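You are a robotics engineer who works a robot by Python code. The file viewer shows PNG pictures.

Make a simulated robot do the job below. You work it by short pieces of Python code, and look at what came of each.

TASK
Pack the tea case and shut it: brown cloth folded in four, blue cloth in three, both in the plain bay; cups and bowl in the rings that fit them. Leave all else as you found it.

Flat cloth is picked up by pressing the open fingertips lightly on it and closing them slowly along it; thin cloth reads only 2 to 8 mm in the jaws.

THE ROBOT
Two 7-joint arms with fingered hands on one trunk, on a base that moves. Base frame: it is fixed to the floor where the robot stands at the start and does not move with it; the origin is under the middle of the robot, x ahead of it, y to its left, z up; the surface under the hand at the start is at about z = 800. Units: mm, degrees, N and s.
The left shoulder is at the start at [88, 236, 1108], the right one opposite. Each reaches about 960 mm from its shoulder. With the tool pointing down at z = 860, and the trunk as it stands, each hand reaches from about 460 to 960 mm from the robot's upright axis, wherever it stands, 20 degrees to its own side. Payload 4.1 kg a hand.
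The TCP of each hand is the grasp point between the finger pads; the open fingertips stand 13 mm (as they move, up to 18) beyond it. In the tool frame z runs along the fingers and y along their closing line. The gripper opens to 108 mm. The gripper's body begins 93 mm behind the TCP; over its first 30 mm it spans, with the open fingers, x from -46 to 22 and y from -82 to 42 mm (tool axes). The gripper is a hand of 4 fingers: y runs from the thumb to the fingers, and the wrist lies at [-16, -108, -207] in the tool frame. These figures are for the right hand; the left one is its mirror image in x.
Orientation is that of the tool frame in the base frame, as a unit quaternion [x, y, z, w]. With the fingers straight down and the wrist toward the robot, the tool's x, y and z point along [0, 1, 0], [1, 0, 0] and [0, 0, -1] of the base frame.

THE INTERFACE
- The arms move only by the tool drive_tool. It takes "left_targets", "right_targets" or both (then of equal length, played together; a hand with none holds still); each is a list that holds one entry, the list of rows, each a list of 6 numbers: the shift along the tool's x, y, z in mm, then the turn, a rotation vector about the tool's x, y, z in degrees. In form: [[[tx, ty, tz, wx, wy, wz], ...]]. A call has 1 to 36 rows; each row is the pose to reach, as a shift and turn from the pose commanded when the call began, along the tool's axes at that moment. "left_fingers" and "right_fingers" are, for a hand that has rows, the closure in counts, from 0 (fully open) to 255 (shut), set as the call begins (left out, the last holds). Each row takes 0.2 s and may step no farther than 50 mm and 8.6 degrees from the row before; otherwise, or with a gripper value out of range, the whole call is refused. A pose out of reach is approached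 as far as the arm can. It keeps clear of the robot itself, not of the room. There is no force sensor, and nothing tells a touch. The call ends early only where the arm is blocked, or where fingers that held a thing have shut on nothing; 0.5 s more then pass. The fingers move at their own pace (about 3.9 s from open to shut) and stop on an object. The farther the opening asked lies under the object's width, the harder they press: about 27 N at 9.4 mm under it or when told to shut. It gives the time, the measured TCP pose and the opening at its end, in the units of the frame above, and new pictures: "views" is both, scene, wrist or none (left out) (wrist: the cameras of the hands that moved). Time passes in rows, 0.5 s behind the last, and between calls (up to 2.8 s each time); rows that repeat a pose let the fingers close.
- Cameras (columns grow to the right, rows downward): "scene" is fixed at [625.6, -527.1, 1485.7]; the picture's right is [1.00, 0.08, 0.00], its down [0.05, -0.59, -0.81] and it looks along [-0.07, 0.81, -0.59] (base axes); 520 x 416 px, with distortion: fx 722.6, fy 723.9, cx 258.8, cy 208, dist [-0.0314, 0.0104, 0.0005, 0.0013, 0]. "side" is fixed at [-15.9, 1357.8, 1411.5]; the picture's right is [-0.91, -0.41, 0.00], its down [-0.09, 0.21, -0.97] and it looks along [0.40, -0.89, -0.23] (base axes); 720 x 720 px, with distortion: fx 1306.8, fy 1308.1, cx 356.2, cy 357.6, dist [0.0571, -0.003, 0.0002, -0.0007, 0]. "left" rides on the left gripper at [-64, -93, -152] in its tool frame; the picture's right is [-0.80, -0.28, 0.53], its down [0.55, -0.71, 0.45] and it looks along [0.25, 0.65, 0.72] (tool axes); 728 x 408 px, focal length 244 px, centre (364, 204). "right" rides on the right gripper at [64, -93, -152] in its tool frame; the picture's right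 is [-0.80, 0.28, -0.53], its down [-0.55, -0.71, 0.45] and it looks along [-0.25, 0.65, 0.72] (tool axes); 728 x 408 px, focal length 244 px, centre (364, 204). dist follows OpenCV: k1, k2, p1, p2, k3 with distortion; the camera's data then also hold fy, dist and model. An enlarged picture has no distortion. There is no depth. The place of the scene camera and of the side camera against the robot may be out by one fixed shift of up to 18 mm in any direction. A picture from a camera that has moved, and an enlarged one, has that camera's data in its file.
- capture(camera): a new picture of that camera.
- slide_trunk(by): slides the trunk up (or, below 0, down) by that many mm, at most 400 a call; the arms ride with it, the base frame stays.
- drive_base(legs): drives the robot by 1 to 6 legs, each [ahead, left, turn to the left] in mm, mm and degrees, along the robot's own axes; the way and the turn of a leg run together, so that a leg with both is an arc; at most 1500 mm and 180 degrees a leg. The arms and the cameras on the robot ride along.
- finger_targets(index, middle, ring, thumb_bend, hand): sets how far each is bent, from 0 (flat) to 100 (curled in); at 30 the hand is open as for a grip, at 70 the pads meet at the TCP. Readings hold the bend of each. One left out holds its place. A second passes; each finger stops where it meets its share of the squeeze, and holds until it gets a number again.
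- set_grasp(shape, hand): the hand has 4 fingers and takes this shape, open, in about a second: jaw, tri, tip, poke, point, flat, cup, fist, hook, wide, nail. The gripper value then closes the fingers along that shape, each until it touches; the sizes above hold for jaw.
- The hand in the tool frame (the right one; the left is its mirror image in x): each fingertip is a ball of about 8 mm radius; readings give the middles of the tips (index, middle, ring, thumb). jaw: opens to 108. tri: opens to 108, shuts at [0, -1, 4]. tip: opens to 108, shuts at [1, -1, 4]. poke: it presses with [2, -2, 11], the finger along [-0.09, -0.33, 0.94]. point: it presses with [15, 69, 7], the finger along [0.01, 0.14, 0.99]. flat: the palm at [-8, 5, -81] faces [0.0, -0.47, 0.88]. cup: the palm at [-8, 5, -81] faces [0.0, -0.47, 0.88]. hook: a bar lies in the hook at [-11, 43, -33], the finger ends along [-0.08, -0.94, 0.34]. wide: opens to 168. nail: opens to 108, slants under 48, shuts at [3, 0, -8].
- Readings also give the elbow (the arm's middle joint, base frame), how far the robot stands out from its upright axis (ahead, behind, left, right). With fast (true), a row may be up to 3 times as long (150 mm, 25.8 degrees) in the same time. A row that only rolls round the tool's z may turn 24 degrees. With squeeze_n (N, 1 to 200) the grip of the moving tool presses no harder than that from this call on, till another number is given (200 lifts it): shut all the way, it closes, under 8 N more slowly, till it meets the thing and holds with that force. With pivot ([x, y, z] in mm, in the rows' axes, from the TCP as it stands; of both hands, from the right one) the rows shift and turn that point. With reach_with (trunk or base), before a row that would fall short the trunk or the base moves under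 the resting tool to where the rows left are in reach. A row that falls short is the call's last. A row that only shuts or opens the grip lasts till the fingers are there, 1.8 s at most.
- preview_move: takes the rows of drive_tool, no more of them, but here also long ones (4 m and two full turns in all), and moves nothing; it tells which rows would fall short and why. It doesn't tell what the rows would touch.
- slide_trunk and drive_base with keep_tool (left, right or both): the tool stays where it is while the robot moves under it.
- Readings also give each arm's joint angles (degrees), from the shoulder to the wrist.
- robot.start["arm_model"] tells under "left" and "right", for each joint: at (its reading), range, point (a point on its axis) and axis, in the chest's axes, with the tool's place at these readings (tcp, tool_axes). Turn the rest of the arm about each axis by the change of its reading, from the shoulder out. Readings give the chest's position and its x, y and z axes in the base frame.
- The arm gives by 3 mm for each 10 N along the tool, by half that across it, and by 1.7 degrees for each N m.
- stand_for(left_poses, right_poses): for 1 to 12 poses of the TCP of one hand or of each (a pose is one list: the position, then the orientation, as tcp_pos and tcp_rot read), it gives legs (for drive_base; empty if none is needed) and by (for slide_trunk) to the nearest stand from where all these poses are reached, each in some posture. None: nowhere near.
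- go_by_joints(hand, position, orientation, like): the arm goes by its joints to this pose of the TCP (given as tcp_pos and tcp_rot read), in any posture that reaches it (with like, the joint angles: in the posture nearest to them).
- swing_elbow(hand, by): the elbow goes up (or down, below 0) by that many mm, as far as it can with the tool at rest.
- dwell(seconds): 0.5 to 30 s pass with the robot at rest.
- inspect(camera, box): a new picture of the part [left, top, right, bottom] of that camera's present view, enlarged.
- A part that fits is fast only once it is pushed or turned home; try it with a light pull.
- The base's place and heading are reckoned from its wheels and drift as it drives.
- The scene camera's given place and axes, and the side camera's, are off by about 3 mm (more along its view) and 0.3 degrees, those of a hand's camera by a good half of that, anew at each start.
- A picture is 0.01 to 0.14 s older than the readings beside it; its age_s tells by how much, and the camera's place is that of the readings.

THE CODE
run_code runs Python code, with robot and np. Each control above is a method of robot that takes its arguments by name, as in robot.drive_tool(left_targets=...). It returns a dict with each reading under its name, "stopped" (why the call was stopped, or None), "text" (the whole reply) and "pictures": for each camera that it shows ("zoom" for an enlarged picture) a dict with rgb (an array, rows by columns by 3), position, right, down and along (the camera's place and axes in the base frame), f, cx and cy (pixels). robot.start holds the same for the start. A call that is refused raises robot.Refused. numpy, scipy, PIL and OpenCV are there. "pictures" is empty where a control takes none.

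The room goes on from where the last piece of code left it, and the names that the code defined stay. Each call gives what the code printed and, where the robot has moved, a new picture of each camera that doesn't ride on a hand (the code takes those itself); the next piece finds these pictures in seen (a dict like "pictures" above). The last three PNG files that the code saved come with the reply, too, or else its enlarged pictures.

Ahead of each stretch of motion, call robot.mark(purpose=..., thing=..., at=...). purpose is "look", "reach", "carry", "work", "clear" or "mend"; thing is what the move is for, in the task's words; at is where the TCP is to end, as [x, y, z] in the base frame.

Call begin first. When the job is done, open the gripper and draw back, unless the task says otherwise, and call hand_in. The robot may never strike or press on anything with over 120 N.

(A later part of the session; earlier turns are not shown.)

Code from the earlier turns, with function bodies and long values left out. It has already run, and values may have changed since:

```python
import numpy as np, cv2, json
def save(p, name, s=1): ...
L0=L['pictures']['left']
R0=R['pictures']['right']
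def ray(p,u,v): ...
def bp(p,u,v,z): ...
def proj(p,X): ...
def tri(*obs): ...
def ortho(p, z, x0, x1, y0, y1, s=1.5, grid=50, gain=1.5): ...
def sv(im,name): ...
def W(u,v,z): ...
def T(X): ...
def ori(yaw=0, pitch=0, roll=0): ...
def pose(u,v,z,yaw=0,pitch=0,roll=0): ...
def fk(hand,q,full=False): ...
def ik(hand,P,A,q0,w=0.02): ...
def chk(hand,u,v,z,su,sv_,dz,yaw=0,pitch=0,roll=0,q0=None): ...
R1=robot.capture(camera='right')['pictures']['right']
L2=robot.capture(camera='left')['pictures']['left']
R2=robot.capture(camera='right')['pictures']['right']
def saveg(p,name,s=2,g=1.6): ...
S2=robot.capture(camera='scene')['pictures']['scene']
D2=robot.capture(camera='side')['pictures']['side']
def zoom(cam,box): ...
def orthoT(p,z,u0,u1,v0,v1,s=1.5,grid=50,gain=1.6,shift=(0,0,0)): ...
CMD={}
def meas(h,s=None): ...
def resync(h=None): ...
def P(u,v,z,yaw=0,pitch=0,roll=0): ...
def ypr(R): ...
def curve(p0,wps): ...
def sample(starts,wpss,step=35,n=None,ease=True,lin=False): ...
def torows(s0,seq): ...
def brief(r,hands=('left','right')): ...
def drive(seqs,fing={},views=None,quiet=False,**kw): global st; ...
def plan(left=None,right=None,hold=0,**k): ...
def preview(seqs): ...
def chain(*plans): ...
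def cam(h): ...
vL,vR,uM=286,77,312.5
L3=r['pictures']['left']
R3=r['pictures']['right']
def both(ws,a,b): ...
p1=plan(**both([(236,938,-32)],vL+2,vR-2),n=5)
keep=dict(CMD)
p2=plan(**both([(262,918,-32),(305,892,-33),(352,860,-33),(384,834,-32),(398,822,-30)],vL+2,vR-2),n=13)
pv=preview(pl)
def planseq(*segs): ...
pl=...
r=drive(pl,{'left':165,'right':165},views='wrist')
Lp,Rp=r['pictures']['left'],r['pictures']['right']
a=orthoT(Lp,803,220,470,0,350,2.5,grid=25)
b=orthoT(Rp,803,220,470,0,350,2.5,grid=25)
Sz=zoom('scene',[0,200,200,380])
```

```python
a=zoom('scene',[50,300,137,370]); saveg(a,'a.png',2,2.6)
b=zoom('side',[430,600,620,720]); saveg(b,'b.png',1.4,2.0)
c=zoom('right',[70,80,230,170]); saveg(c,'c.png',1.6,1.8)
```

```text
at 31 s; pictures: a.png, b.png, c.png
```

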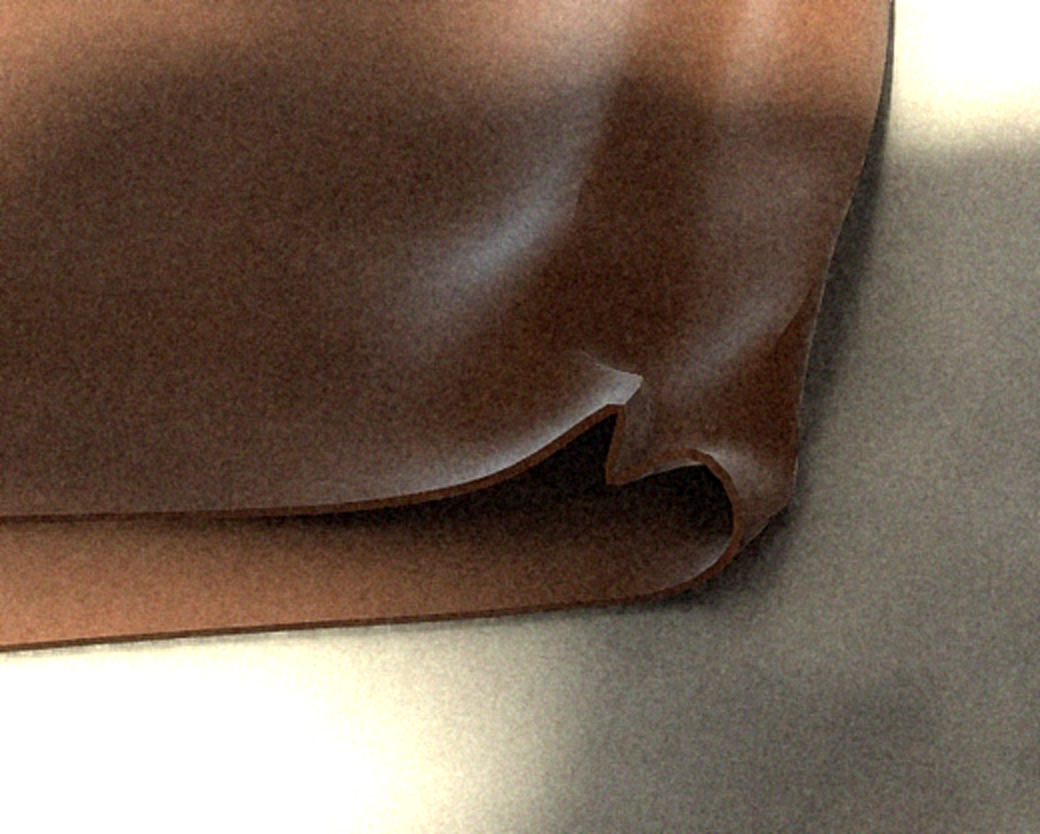

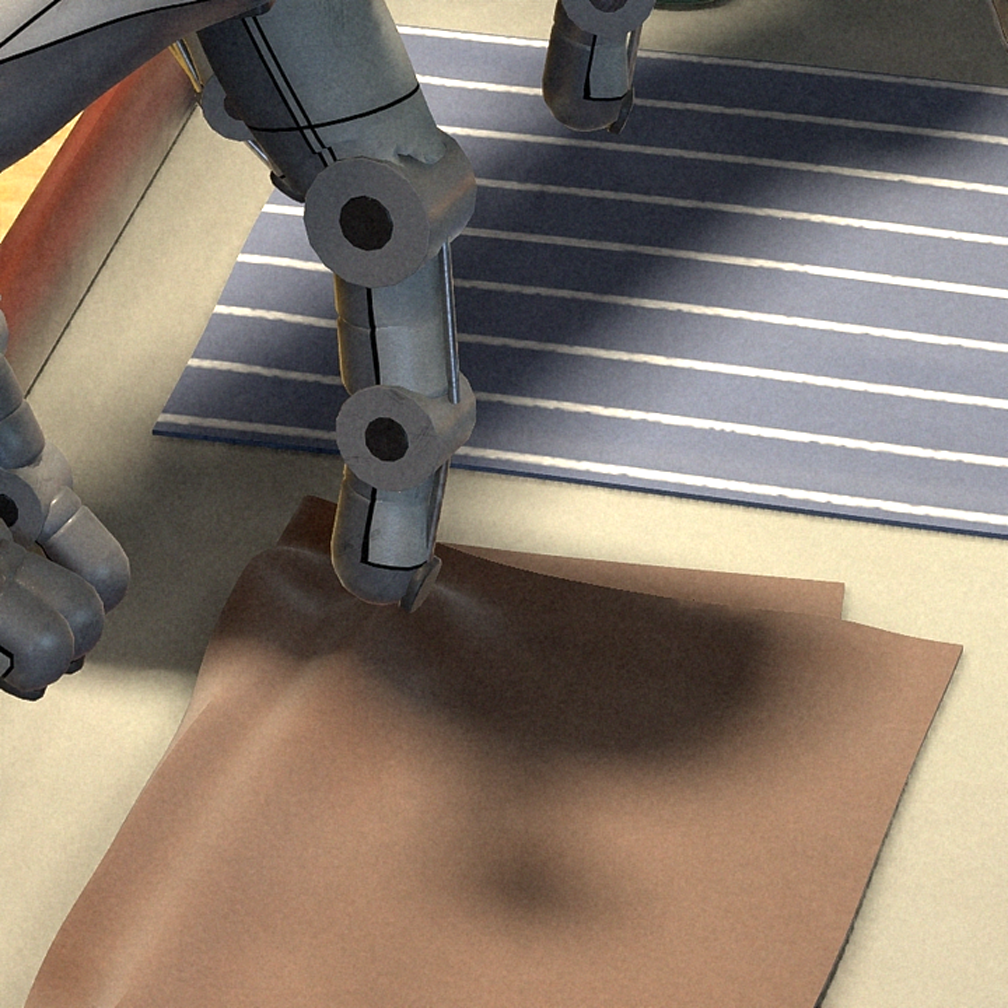

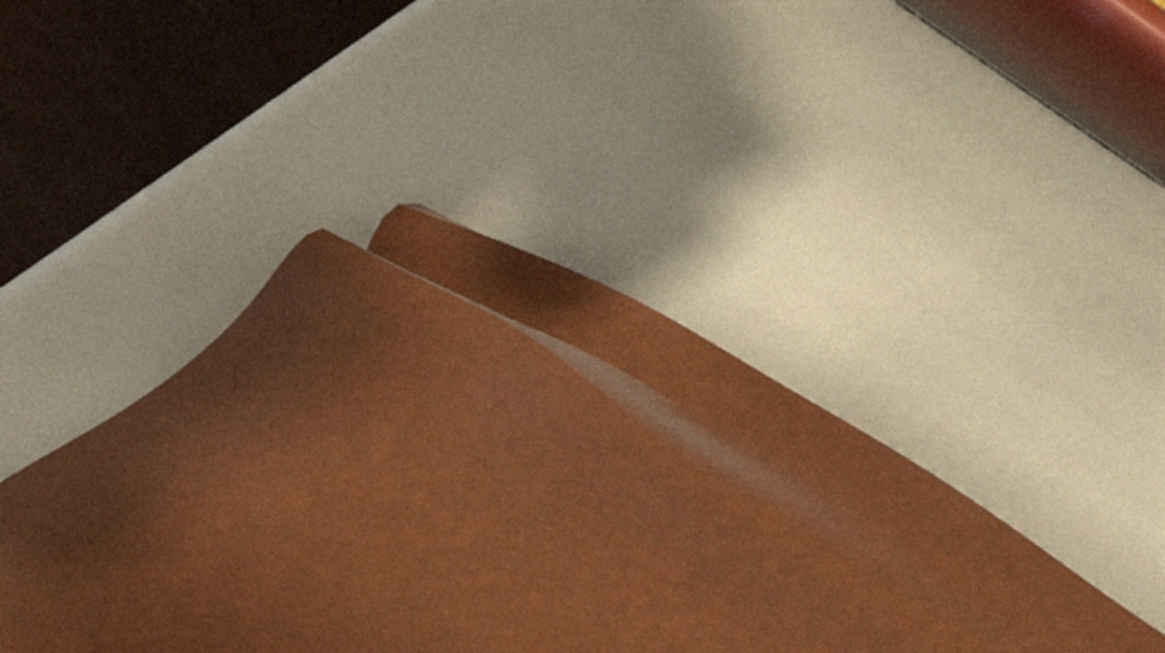

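```python
def rebias(hands=('left','right')):
    for h in hands: CMD[h]=(meas(h)[0],CMD[h][1])
rebias()
def Ptip(tip,u,v,z,yaw=0,pitch=0,roll=0):
    R=ori(yaw,pitch,roll); return (W(u,v,z)-R.apply(tip),R)
tipm=np.array([-0.5,27.3,4.0])
robot.mark(purpose='mend',thing='brown cloth',at=[float(a) for a in Ptip(tipm,280,79,808,-3,-15)[0]])
pl=plan(right=[Ptip(tipm,283,79,845,-3,-15),Ptip(tipm,280,79,815,-3,-15)],step=28)
pv=preview(pl)
if 'every row' in pv['text']:
    r=drive(pl,views='wrist')
    saveg(r['pictures']['right'],'r.png',1.5)
    Sz=zoom('scene',[0,270,137,380]); saveg(Sz,'a.png',2,2)
    sv(orthoT(r['pictures']['right'],802,220,470,0,350,2.5,grid=25),'o1.png')
```

```text
8 rows: every row is in reach
right fingertips at the last pose, as now bent (base frame): [[267.0, 122.0, 815.0], [268.0, 103.0, 815.0], [271.0, 86.0, 819.0], [215.0, 107.0, 830.0]]
right T [254.7  80.7 825.6] ypr [ -2.8 -15.1   0.1] meas-cmd [ 0.  -0.2 -0.3] w 39.0 q [63, 28, -75, 112, -136, 92, -85]
    tips [[8.7, 27.3, 4.5], [-9.7, 27.3, 3.5], [-27.0, 26.9, -0.3], [-2.3, -28.4, 3.2]] bend [55.0, 56.0, 56.0, 55.0]
   clock 33.3 chest z 1228.1 stopped None
at 33 s; pictures: scene, side, r.png, a.png, o1.png
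```

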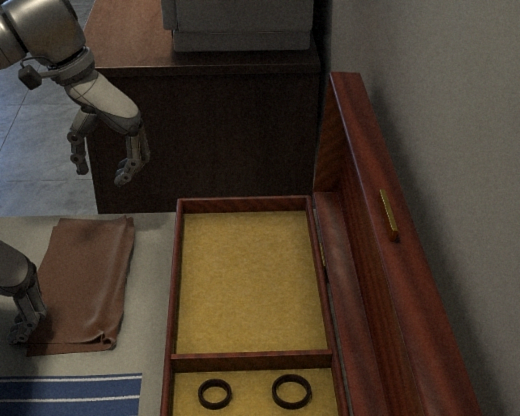

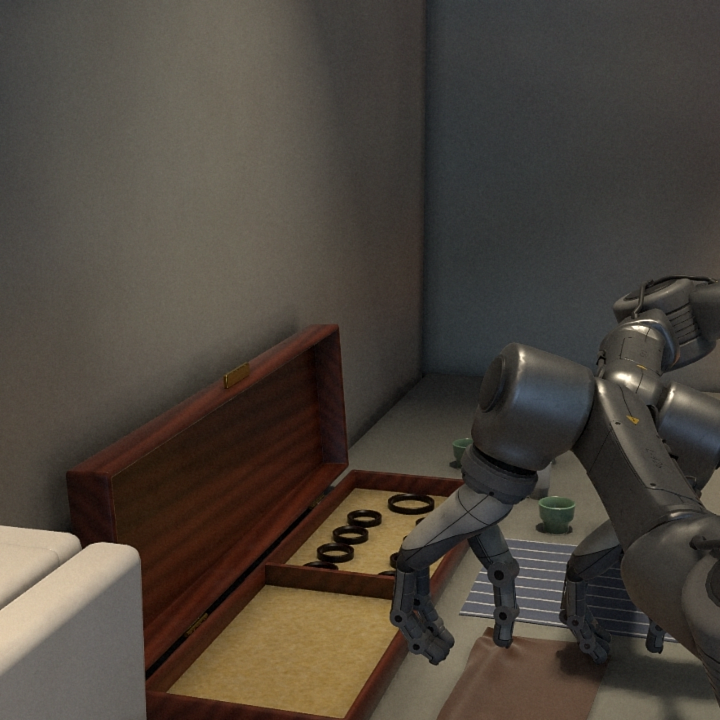

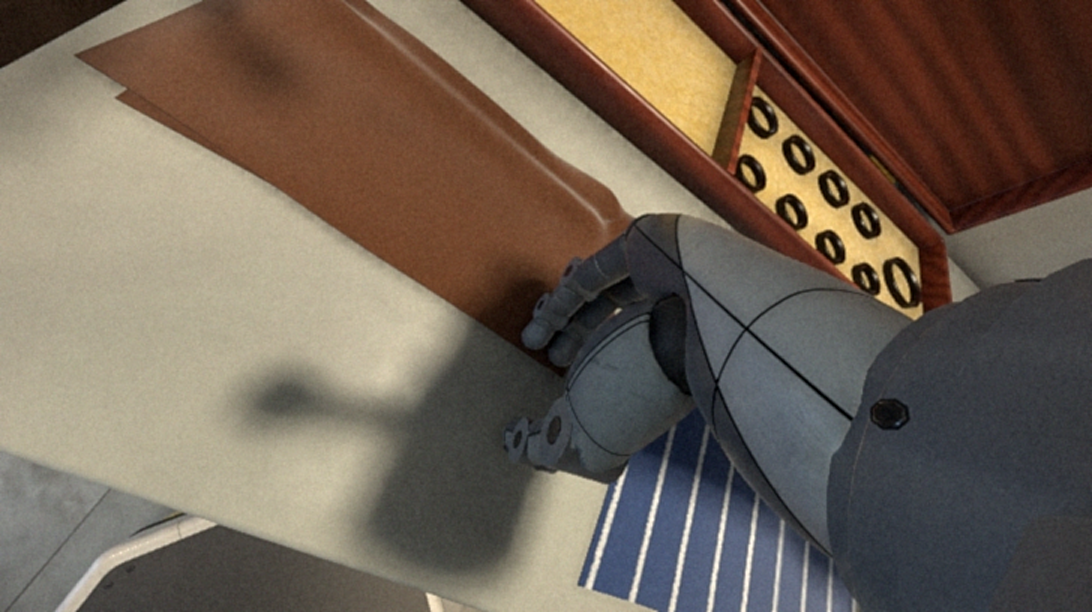

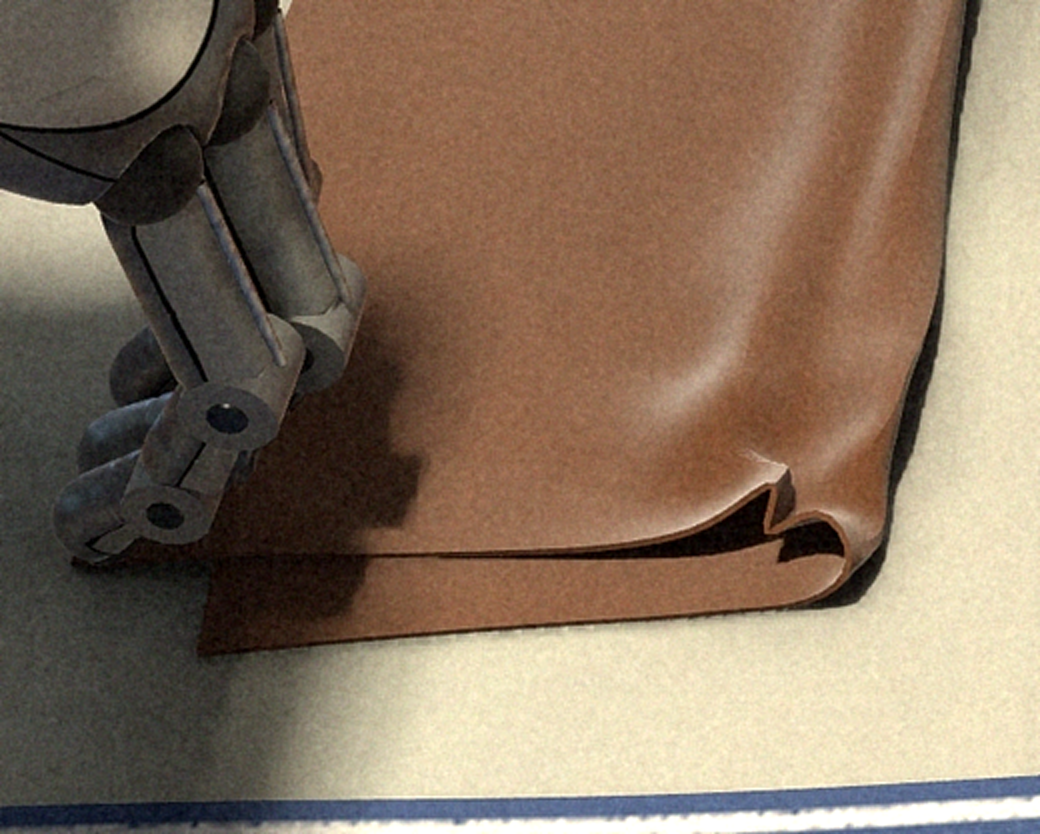

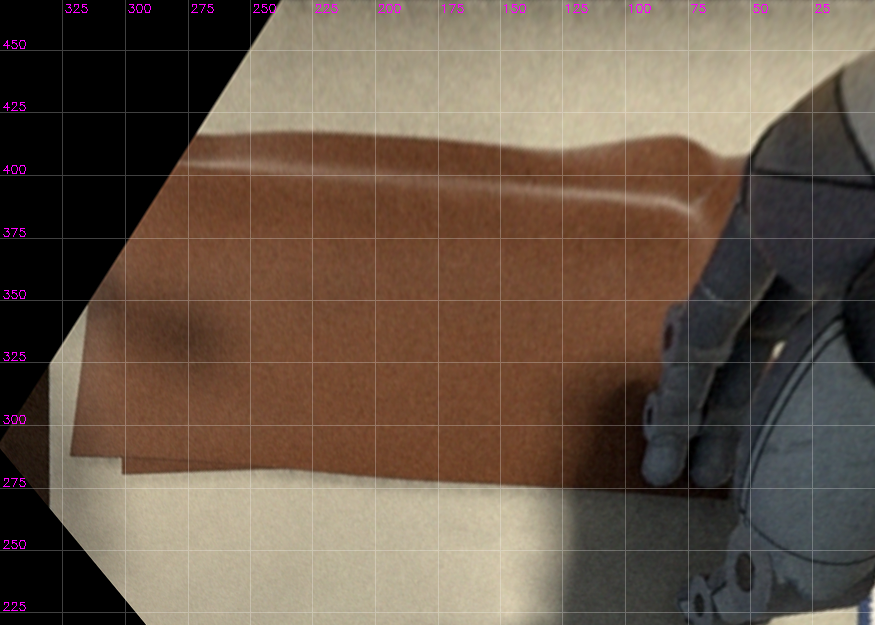

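```python
pl=planseq(dict(right=[Ptip(tipm,278.5,79,807,-3,-15)],n=2,hold=1),dict(right=[Ptip(tipm,294,60,807,3,-15)],n=7))
r=drive(pl,views='wrist')
Lp=cam('left');Rp=r['pictures']['right']
a=orthoT(Lp,803,220,470,0,350,2.5,grid=25); b=orthoT(Rp,803,220,470,0,350,2.5,grid=25)
sv(np.vstack([a,b]),'o1.png')
Sz=zoom('scene',[0,200,200,380]); saveg(Sz,'a.png',2,2)
```

```text
right T [268.7  59.6 820. ] ypr [  3.1 -14.9   0.3] meas-cmd [-0.   0.4  2.1] w 39.5 q [63, 33, -76, 111, -135, 86, -92]
    tips [[9.4, 26.1, 3.5], [-9.7, 27.3, 3.5], [-27.0, 26.9, -0.3], [-2.3, -28.4, 3.2]] bend [57.0, 56.0, 56.0, 55.0]
   clock 35.8 chest z 1228.1 stopped None
at 36 s; pictures: scene, side, o1.png, a.png
```

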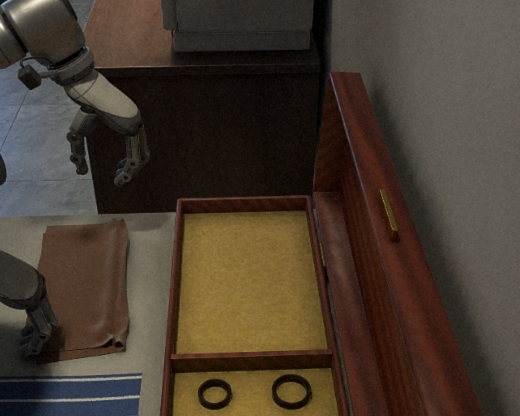

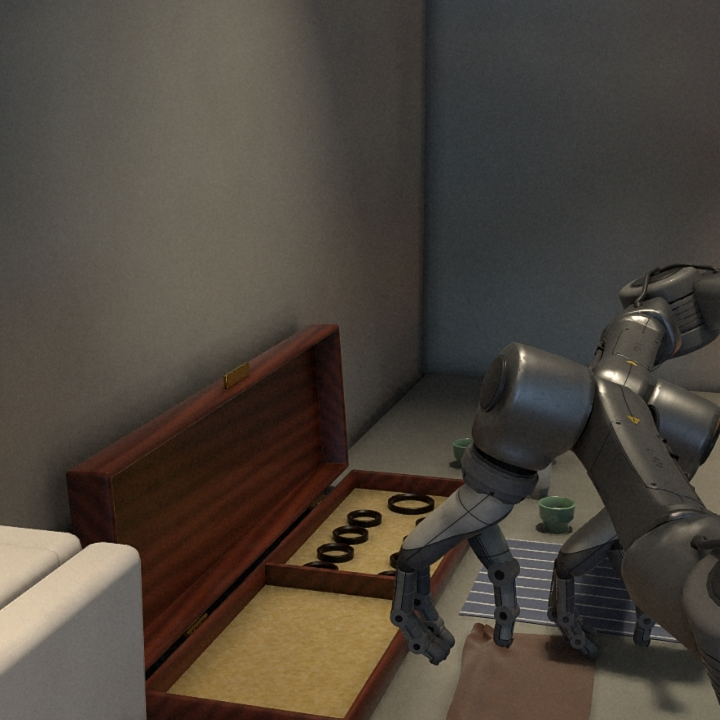

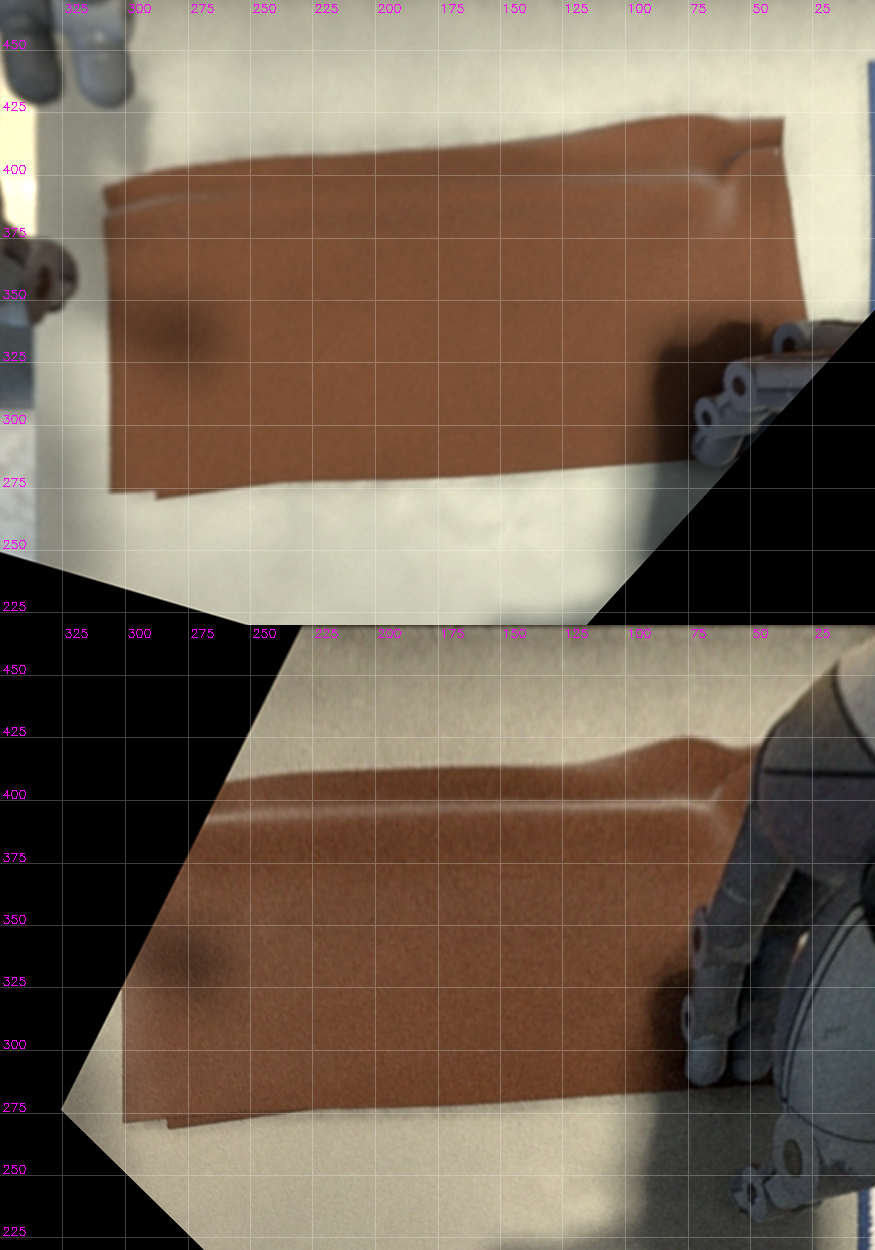

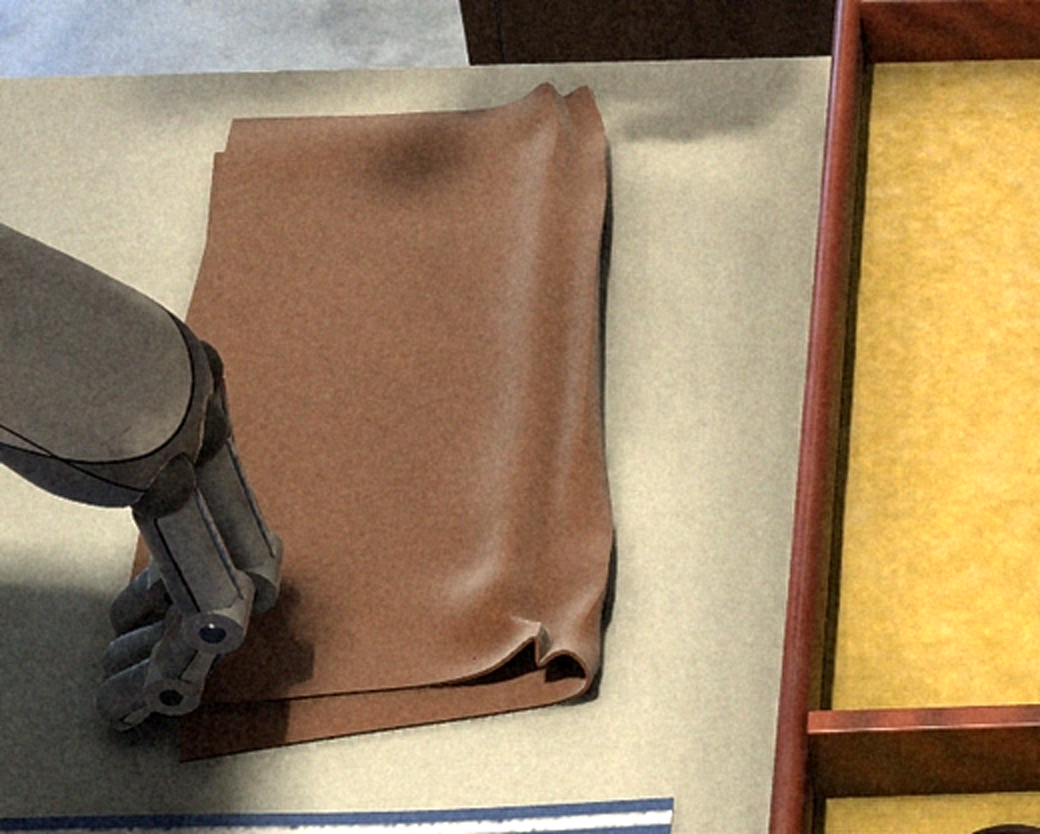

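```python
robot.mark(purpose='reach',thing='brown cloth',at=[float(a) for a in W(352,168,816)])
pr=T(CMD['right'][0])
pl=plan(left=[P(372,275,905,-15,-12),P(360,215,885,-55,-5),P(352,172,850,-84.5,0)],right=[P(pr[0]+3,pr[1]-3,850,3,-14),P(300,-50,905,2,-8),P(320,-110,930,0,-5)],step=36)
pv=preview(pl)
keep=dict(CMD)
pl2=plan(left=[P(352,172,850,-84.5,0),P(352,168,814,-84.5,0),P(360,175,985,-85,-10),P(605,265,985,-90,-15),P(605,265,945,-90,-20),P(605,95,830,-90,-30)],step=48,ease=False)
print(len(pl2['left']))
pl2={'left':pl2['left'][:36]}; preview(pl2)
```

```text
14 rows: every row is in reach
left fingertips at the last pose, as now bent (base frame): [[325.0, 185.0, 846.0], [343.0, 189.0, 846.0], [360.0, 193.0, 849.0], [324.0, 241.0, 847.0]]
right fingertips at the last pose, as now bent (base frame): [[355.0, -58.0, 924.0], [358.0, -77.0, 924.0], [361.0, -94.0, 928.0], [303.0, -76.0, 929.0]]
35
35 rows: left hand would fall short: row 33, 34, 35 (row 33: the arm is stretched; short by 33.0 mm and 1.0 degrees; no clear posture reaches the last pose from here; it does with the base 100.0 mm ahead and 0.0 to the left; it does with the tool turned by [3.0, -26.0, -15.0] degrees about the base axes; with reach_with the robot looks for a place from which the rows are in reach)
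left fingertips at the last pose, as now bent (base frame): [[582.0, 146.0, 813.0], [601.0, 148.0, 813.0], [618.0, 149.0, 816.0], [587.0, 194.0, 842.0]]
at 36 s; pictures: scene, side
```

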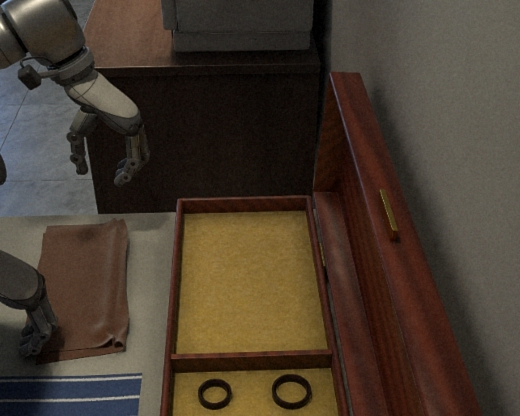

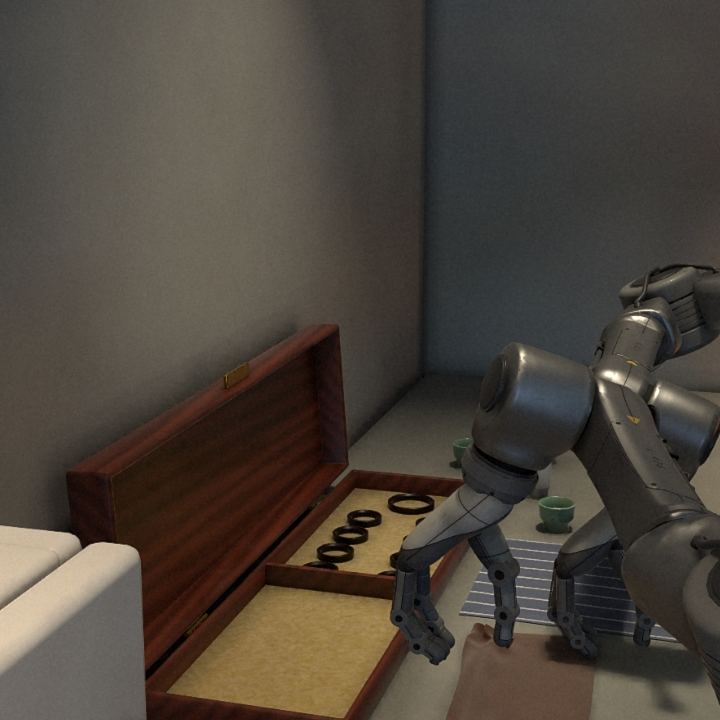

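```python
r=drive(pl,{'left':180},views='wrist')
Lp,Rp=r['pictures']['left'],r['pictures']['right']
L5,R5=Lp,Rp
a=orthoT(Lp,803,220,470,0,350,2.5,grid=25); b=orthoT(Rp,803,220,470,0,350,2.5,grid=25)
sv(np.vstack([a,b]),'o1.png'); saveg(Lp,'l.png',2); saveg(Rp,'r.png',2)
```

```text
left T [350.8 172.3 849.6] ypr [-84.3  -0.   -0.2] meas-cmd [-1.2  0.3 -0.4] w 32.5 q [45, 52, -59, 118, 76, -55, -19]
    tips [[-9.6, 23.6, 4.1], [10.6, 24.3, 4.2], [27.1, 24.1, 1.0], [1.8, -23.8, 3.3]] bend [58.0, 58.0, 58.0, 58.0]
right T [ 319.8 -110.6  929.9] ypr [ 0.2 -4.9  0.2] meas-cmd [-0.2 -0.6 -0.1] w 39.0 q [66, 64, -69, 127, -130, 78, -100]
    tips [[9.4, 27.1, 4.9], [-9.7, 27.3, 3.5], [-27.0, 26.9, -0.3], [-2.3, -28.4, 3.2]] bend [56.0, 56.0, 56.0, 55.0]
   clock 39.6 chest z 1228.3 stopped None
at 40 s; pictures: scene, side, o1.png, l.png, r.png
```

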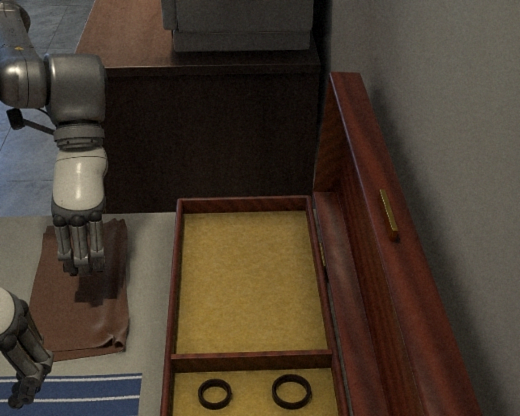

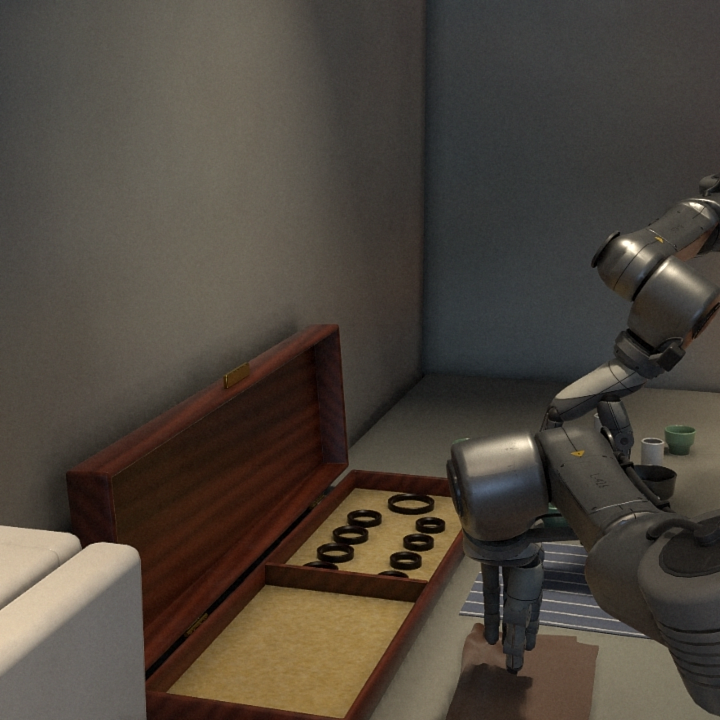

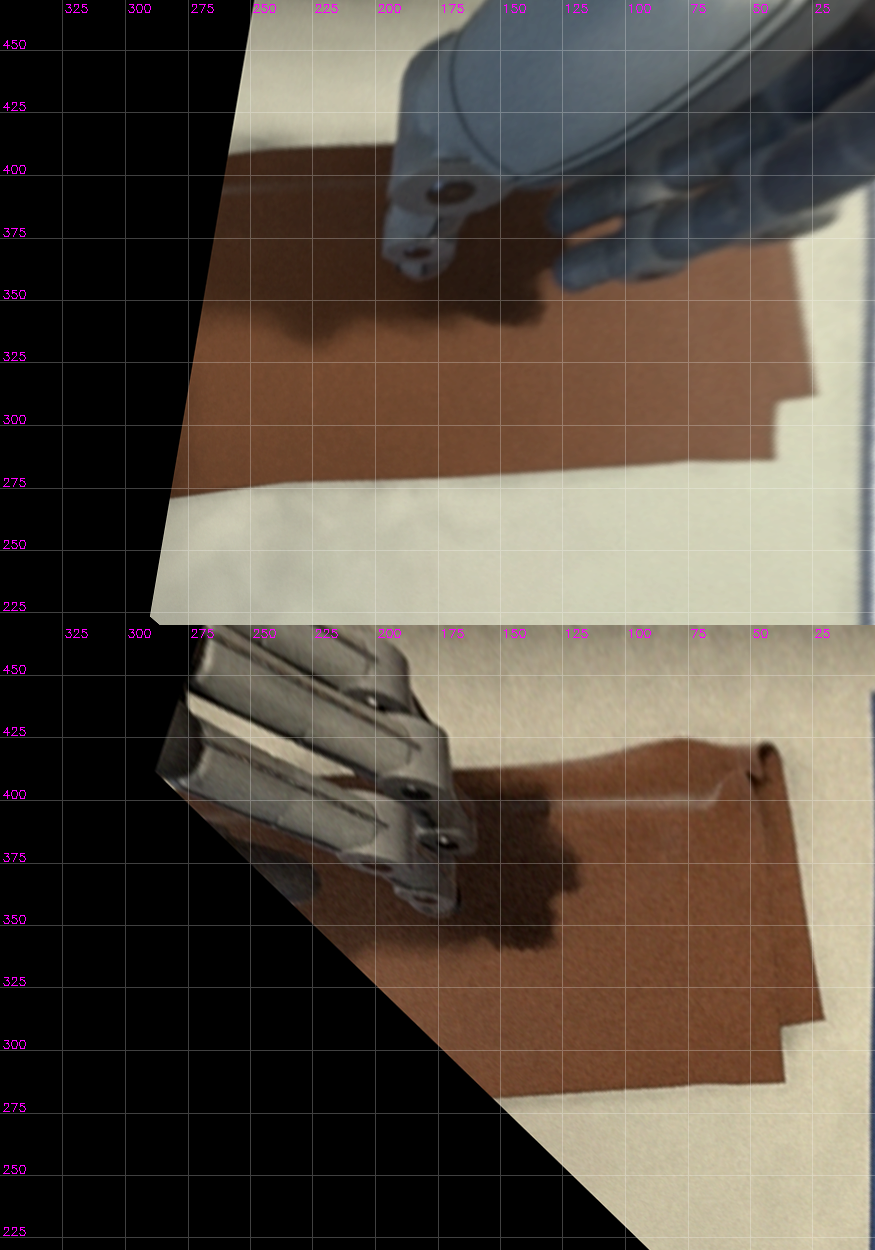

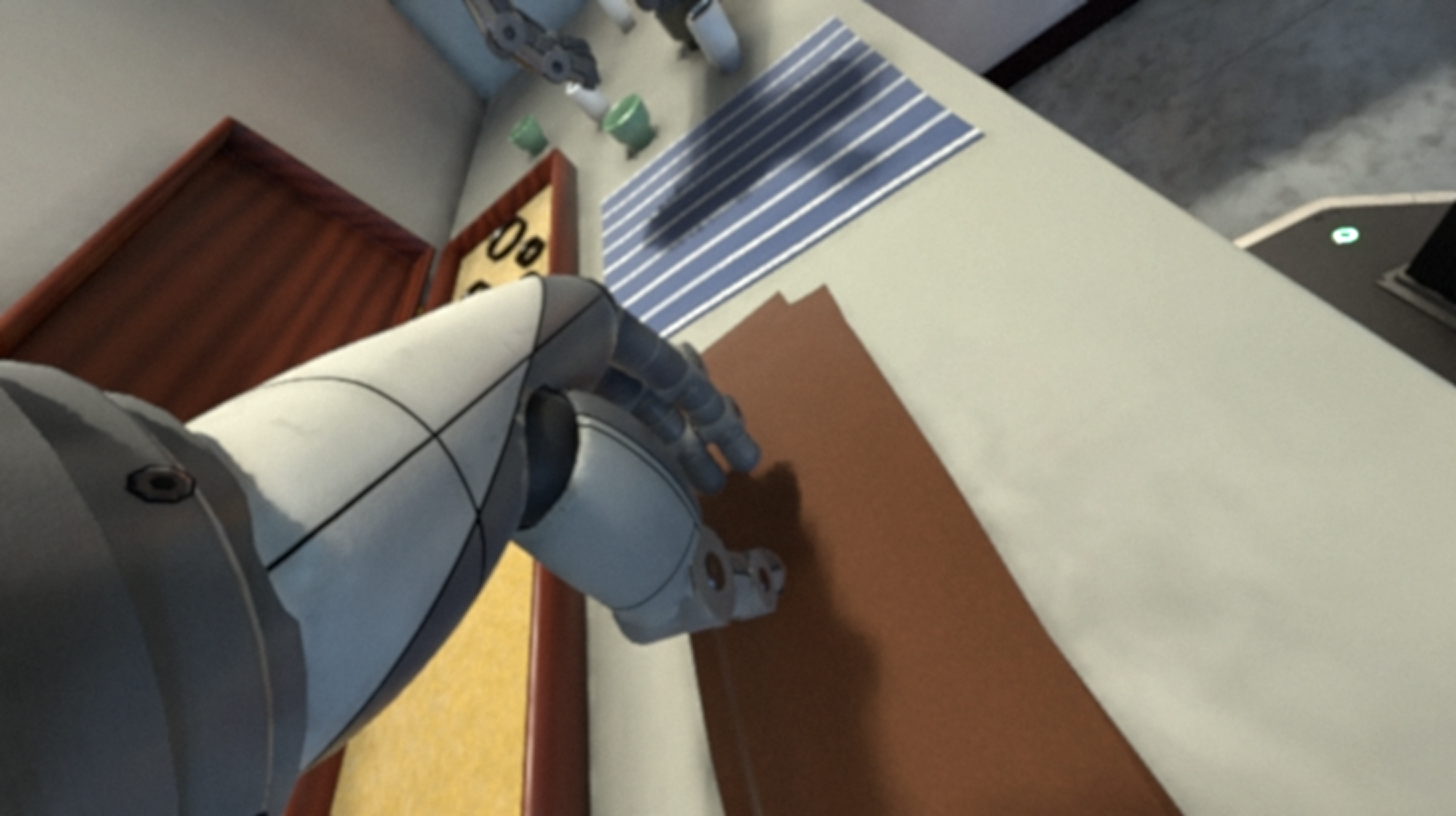

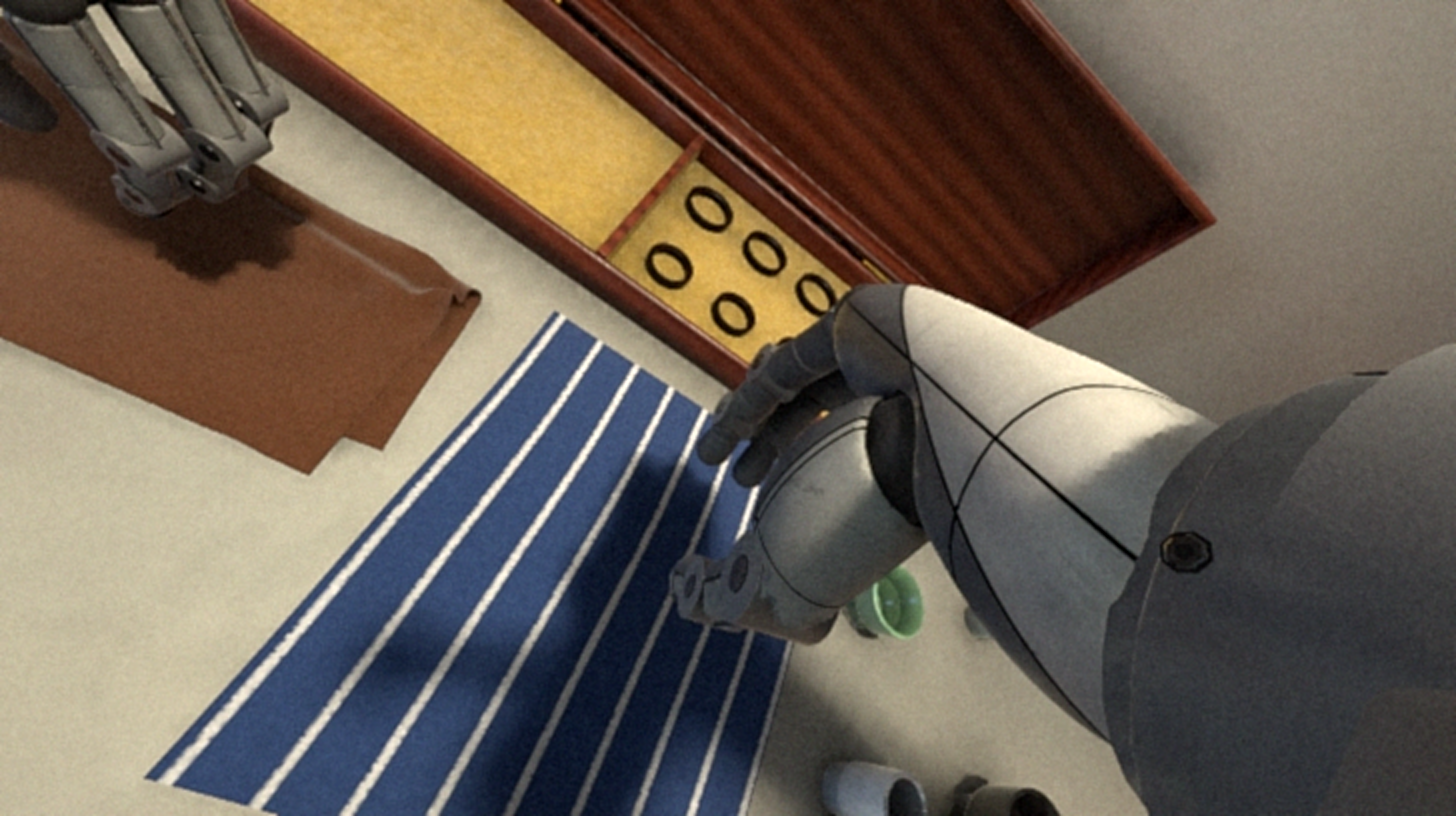

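```python
h=lambda p,u,v,s=2:(p,(u+.5)/s-.5,(v+.5)/s-.5)
X,e=tri(h(L5,230,116),h(R5,1216,221),h(R3,1419,300)); print('lid top right',T(X).round(),e)
X,e=tri(h(L2,772,277),(S2,331,72),(D2,108,476)); print('lid top left',T(X).round(),e)
X,e=tri(h(R2,684,221),h(R1,458,200),h(R0,484,50)); print('handle right top',T(X).round(),e)
X,e=tri(h(R2,633,182),h(R1,370,150),h(L0,1057,42),h(L2,1085,3)); print('handle left top',T(X).round(),e)
X,e=tri(h(R2,173,250),h(L2,958,540)); print('case front left top',T(X).round(),e)
X,e=tri(h(R2,342,190),h(L2,868,400),h(L3,602,201)); print('floor back left',T(X).round(),e)
X,e=tri(h(R2,566,328),h(L2,1128,228),h(R5,701,140),h(R3,901,215)); print('divider back top',T(X).round(),e)
X,e=tri(h(R2,450,239),h(L2,964,318),h(L3,706,58),h(R3,752,67)); print('hinge left',T(X).round(),e)
X,e=tri(h(R2,697,404),h(L2,1347,71),h(R1,555,427)); print('hinge right',T(X).round(),e)
```

```text
lid top right [ 701. -365. 1043.] [2.3, 1.0, 2.1]
lid top left [ 698.  330. 1042.] [5.6, 3.8, 5.9]
handle right top [ 714.  -56. 1062.] [1.4, 1.7, 1.0]
handle left top [ 717.   12. 1060.] [2.4, 1.6, 3.4, 3.2]
case front left top [478. 322. 833.] [1.2, 1.2]
floor back left [680. 318. 809.] [5.0, 2.4, 3.0]
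divider back top [675.  -2. 829.] [1.3, 1.4, 1.8, 2.6]
hinge left [687. 178. 837.] [1.6, 2.0, 2.4, 2.8]
hinge right [ 686. -219.  840.] [1.5, 0.7, 2.1]
at 40 s; pictures: none, as the robot has not moved
```

```python
rebias()
pl=plan(left=[P(352,171,825,-84.5),P(352,171,811,-84.5)],n=5,hold=1)
r=drive(pl)
robot.mark(purpose='work',thing='brown cloth',at=[float(a) for a in W(352,171,815)])
pl=plan(left=[P(352,171,810.7,-84.5)],n=1,hold=7)
r=drive(pl,{'left':255},views='wrist')
saveg(r['pictures']['left'],'l.png',1.5)
Sz=zoom('scene',[0,200,200,380]); saveg(Sz,'a.png',2,2)
Dz=zoom('side',[430,590,630,720]); saveg(Dz,'b.png',1.4,2)
```

```text
left T [352.3 170.5 813.9] ypr [-84.3  -0.   -0.1] meas-cmd [ 0.3 -0.5  2.9] w 33.0 q [43, 50, -61, 114, 74, -53, -21]
    tips [[-8.9, 23.0, 3.9], [9.9, 23.1, 4.3], [27.1, 24.1, 1.0], [1.7, -25.1, 2.8]] bend [59.0, 59.0, 58.0, 58.0]
   clock 40.9 chest z 1228.4 stopped None
left T [352.9 170.2 813.9] ypr [-84.3   0.1  -0.1] meas-cmd [ 0.9 -0.8  3.2] w 0.0 q [43, 50, -61, 114, 74, -53, -21]
    tips [[-10.2, 5.4, 5.1], [11.3, 0.7, 2.7], [27.3, -0.1, -0.1], [-1.3, -8.2, 1.9]] bend [70.0, 72.0, 72.0, 68.0]
   clock 44.8 chest z 1228.3 stopped None
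at 45 s; pictures: scene, side, l.png, a.png, b.png
```

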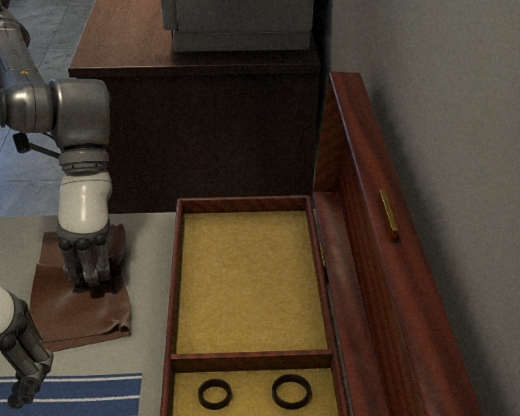

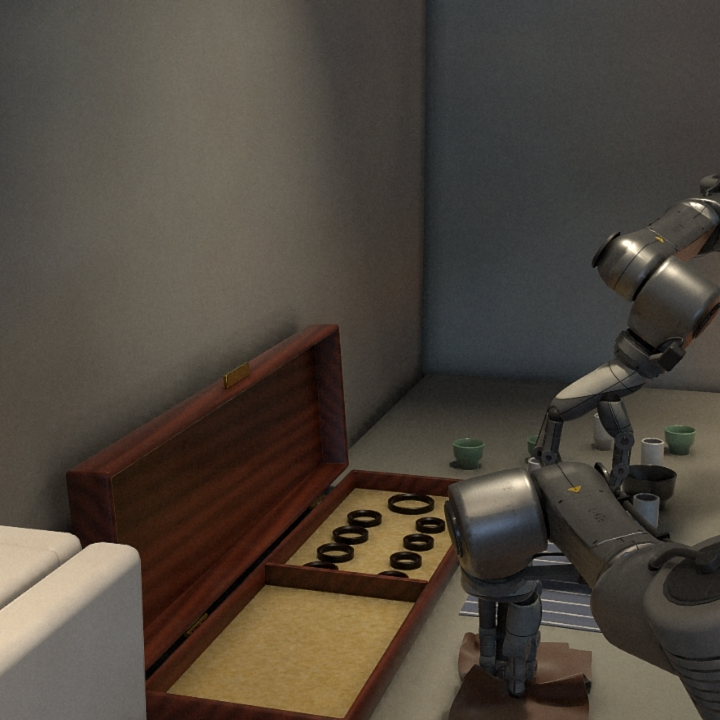

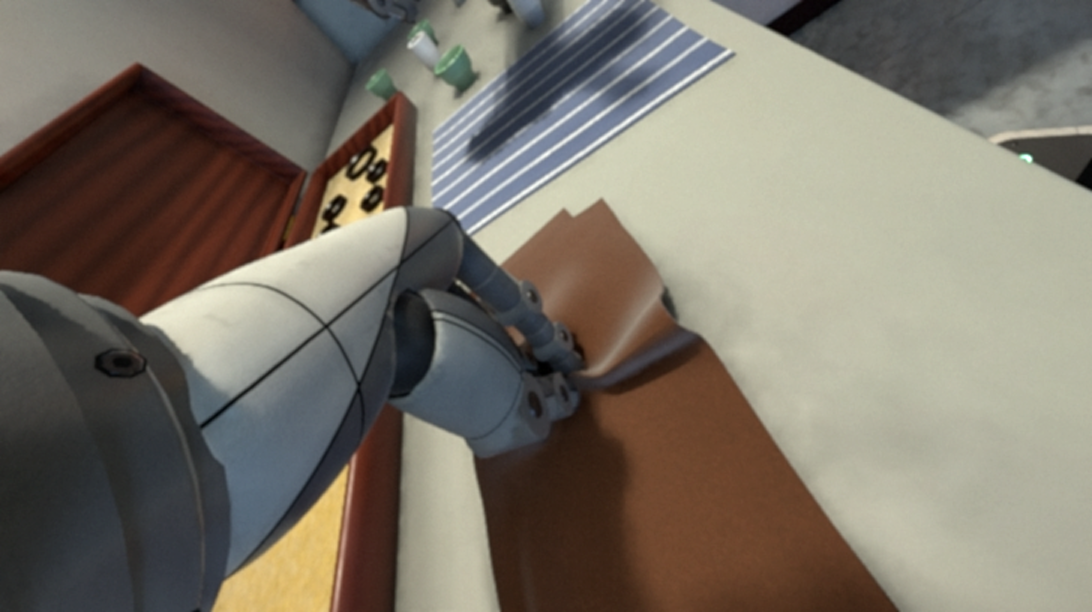

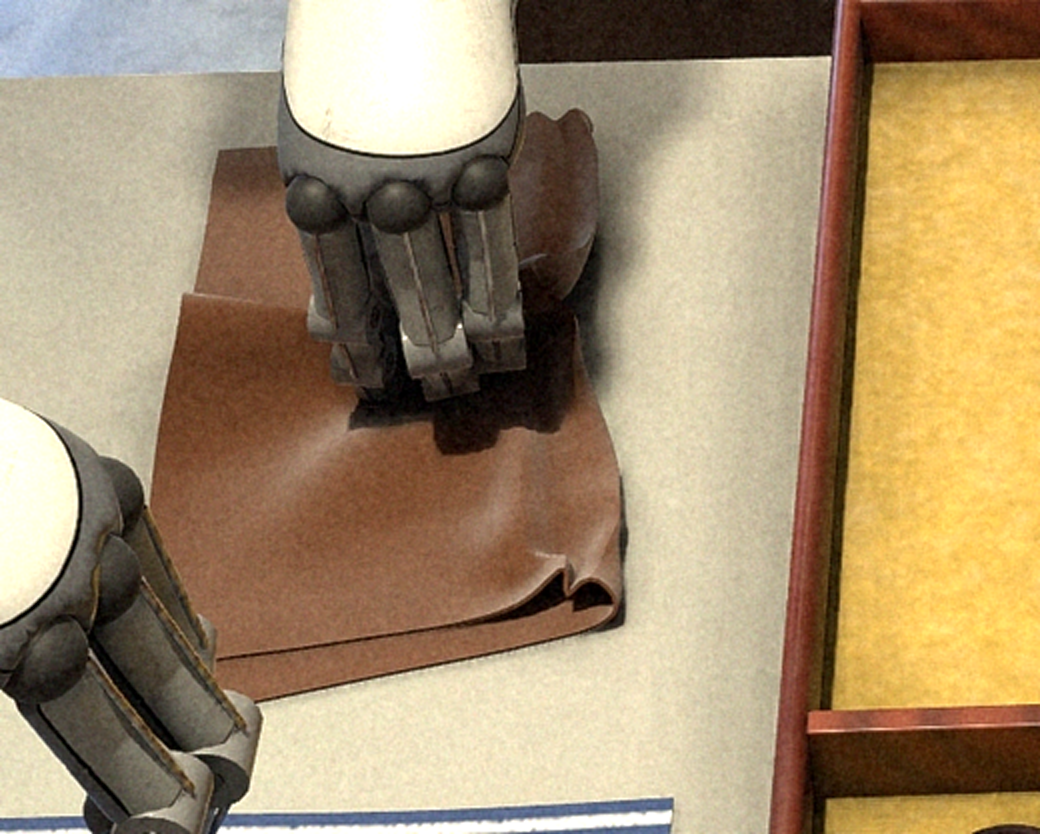

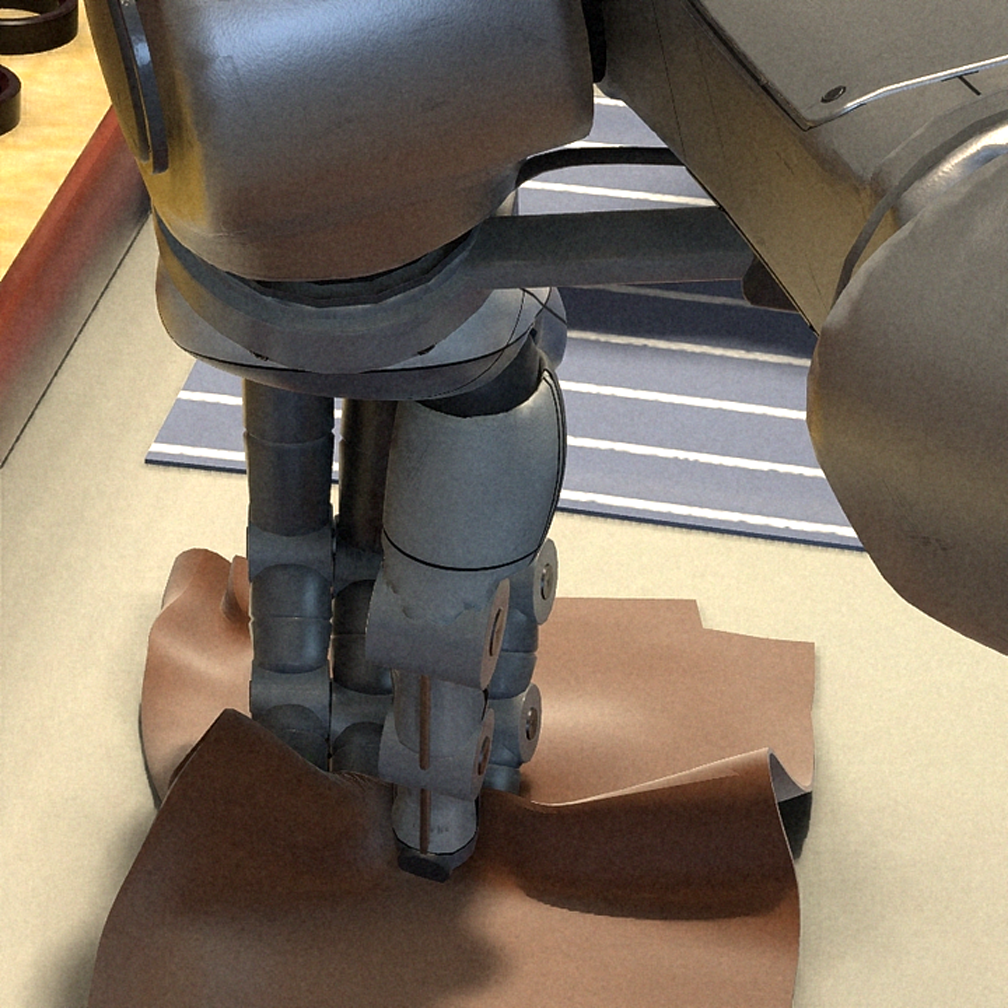

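```python
robot.mark(purpose='carry',thing='brown cloth',at=[float(a) for a in W(603,95,832)])
pl=plan(left=[P(352,171,865,-84.5)],n=6)
r=drive(pl,views='wrist')
saveg(cam('right'),'r.png',1.5)
Sz=zoom('scene',[0,180,200,380]); saveg(Sz,'a.png',2,2)
Dz=zoom('side',[430,560,630,720]); saveg(Dz,'b.png',1.4,2)
```

```text
left T [352.6 170.9 865.6] ypr [-84.3  -0.   -0.2] meas-cmd [ 0.6 -0.1  0.6] w 0.0 q [46, 53, -58, 119, 77, -56, -18]
    tips [[-9.6, 4.6, 4.3], [8.4, 1.2, 3.8], [27.3, -0.1, -0.1], [-1.3, -8.2, 1.9]] bend [68.0, 71.0, 72.0, 69.0]
   clock 46.5 chest z 1228.3 stopped None
at 47 s; pictures: scene, side, r.png, a.png, b.png
```

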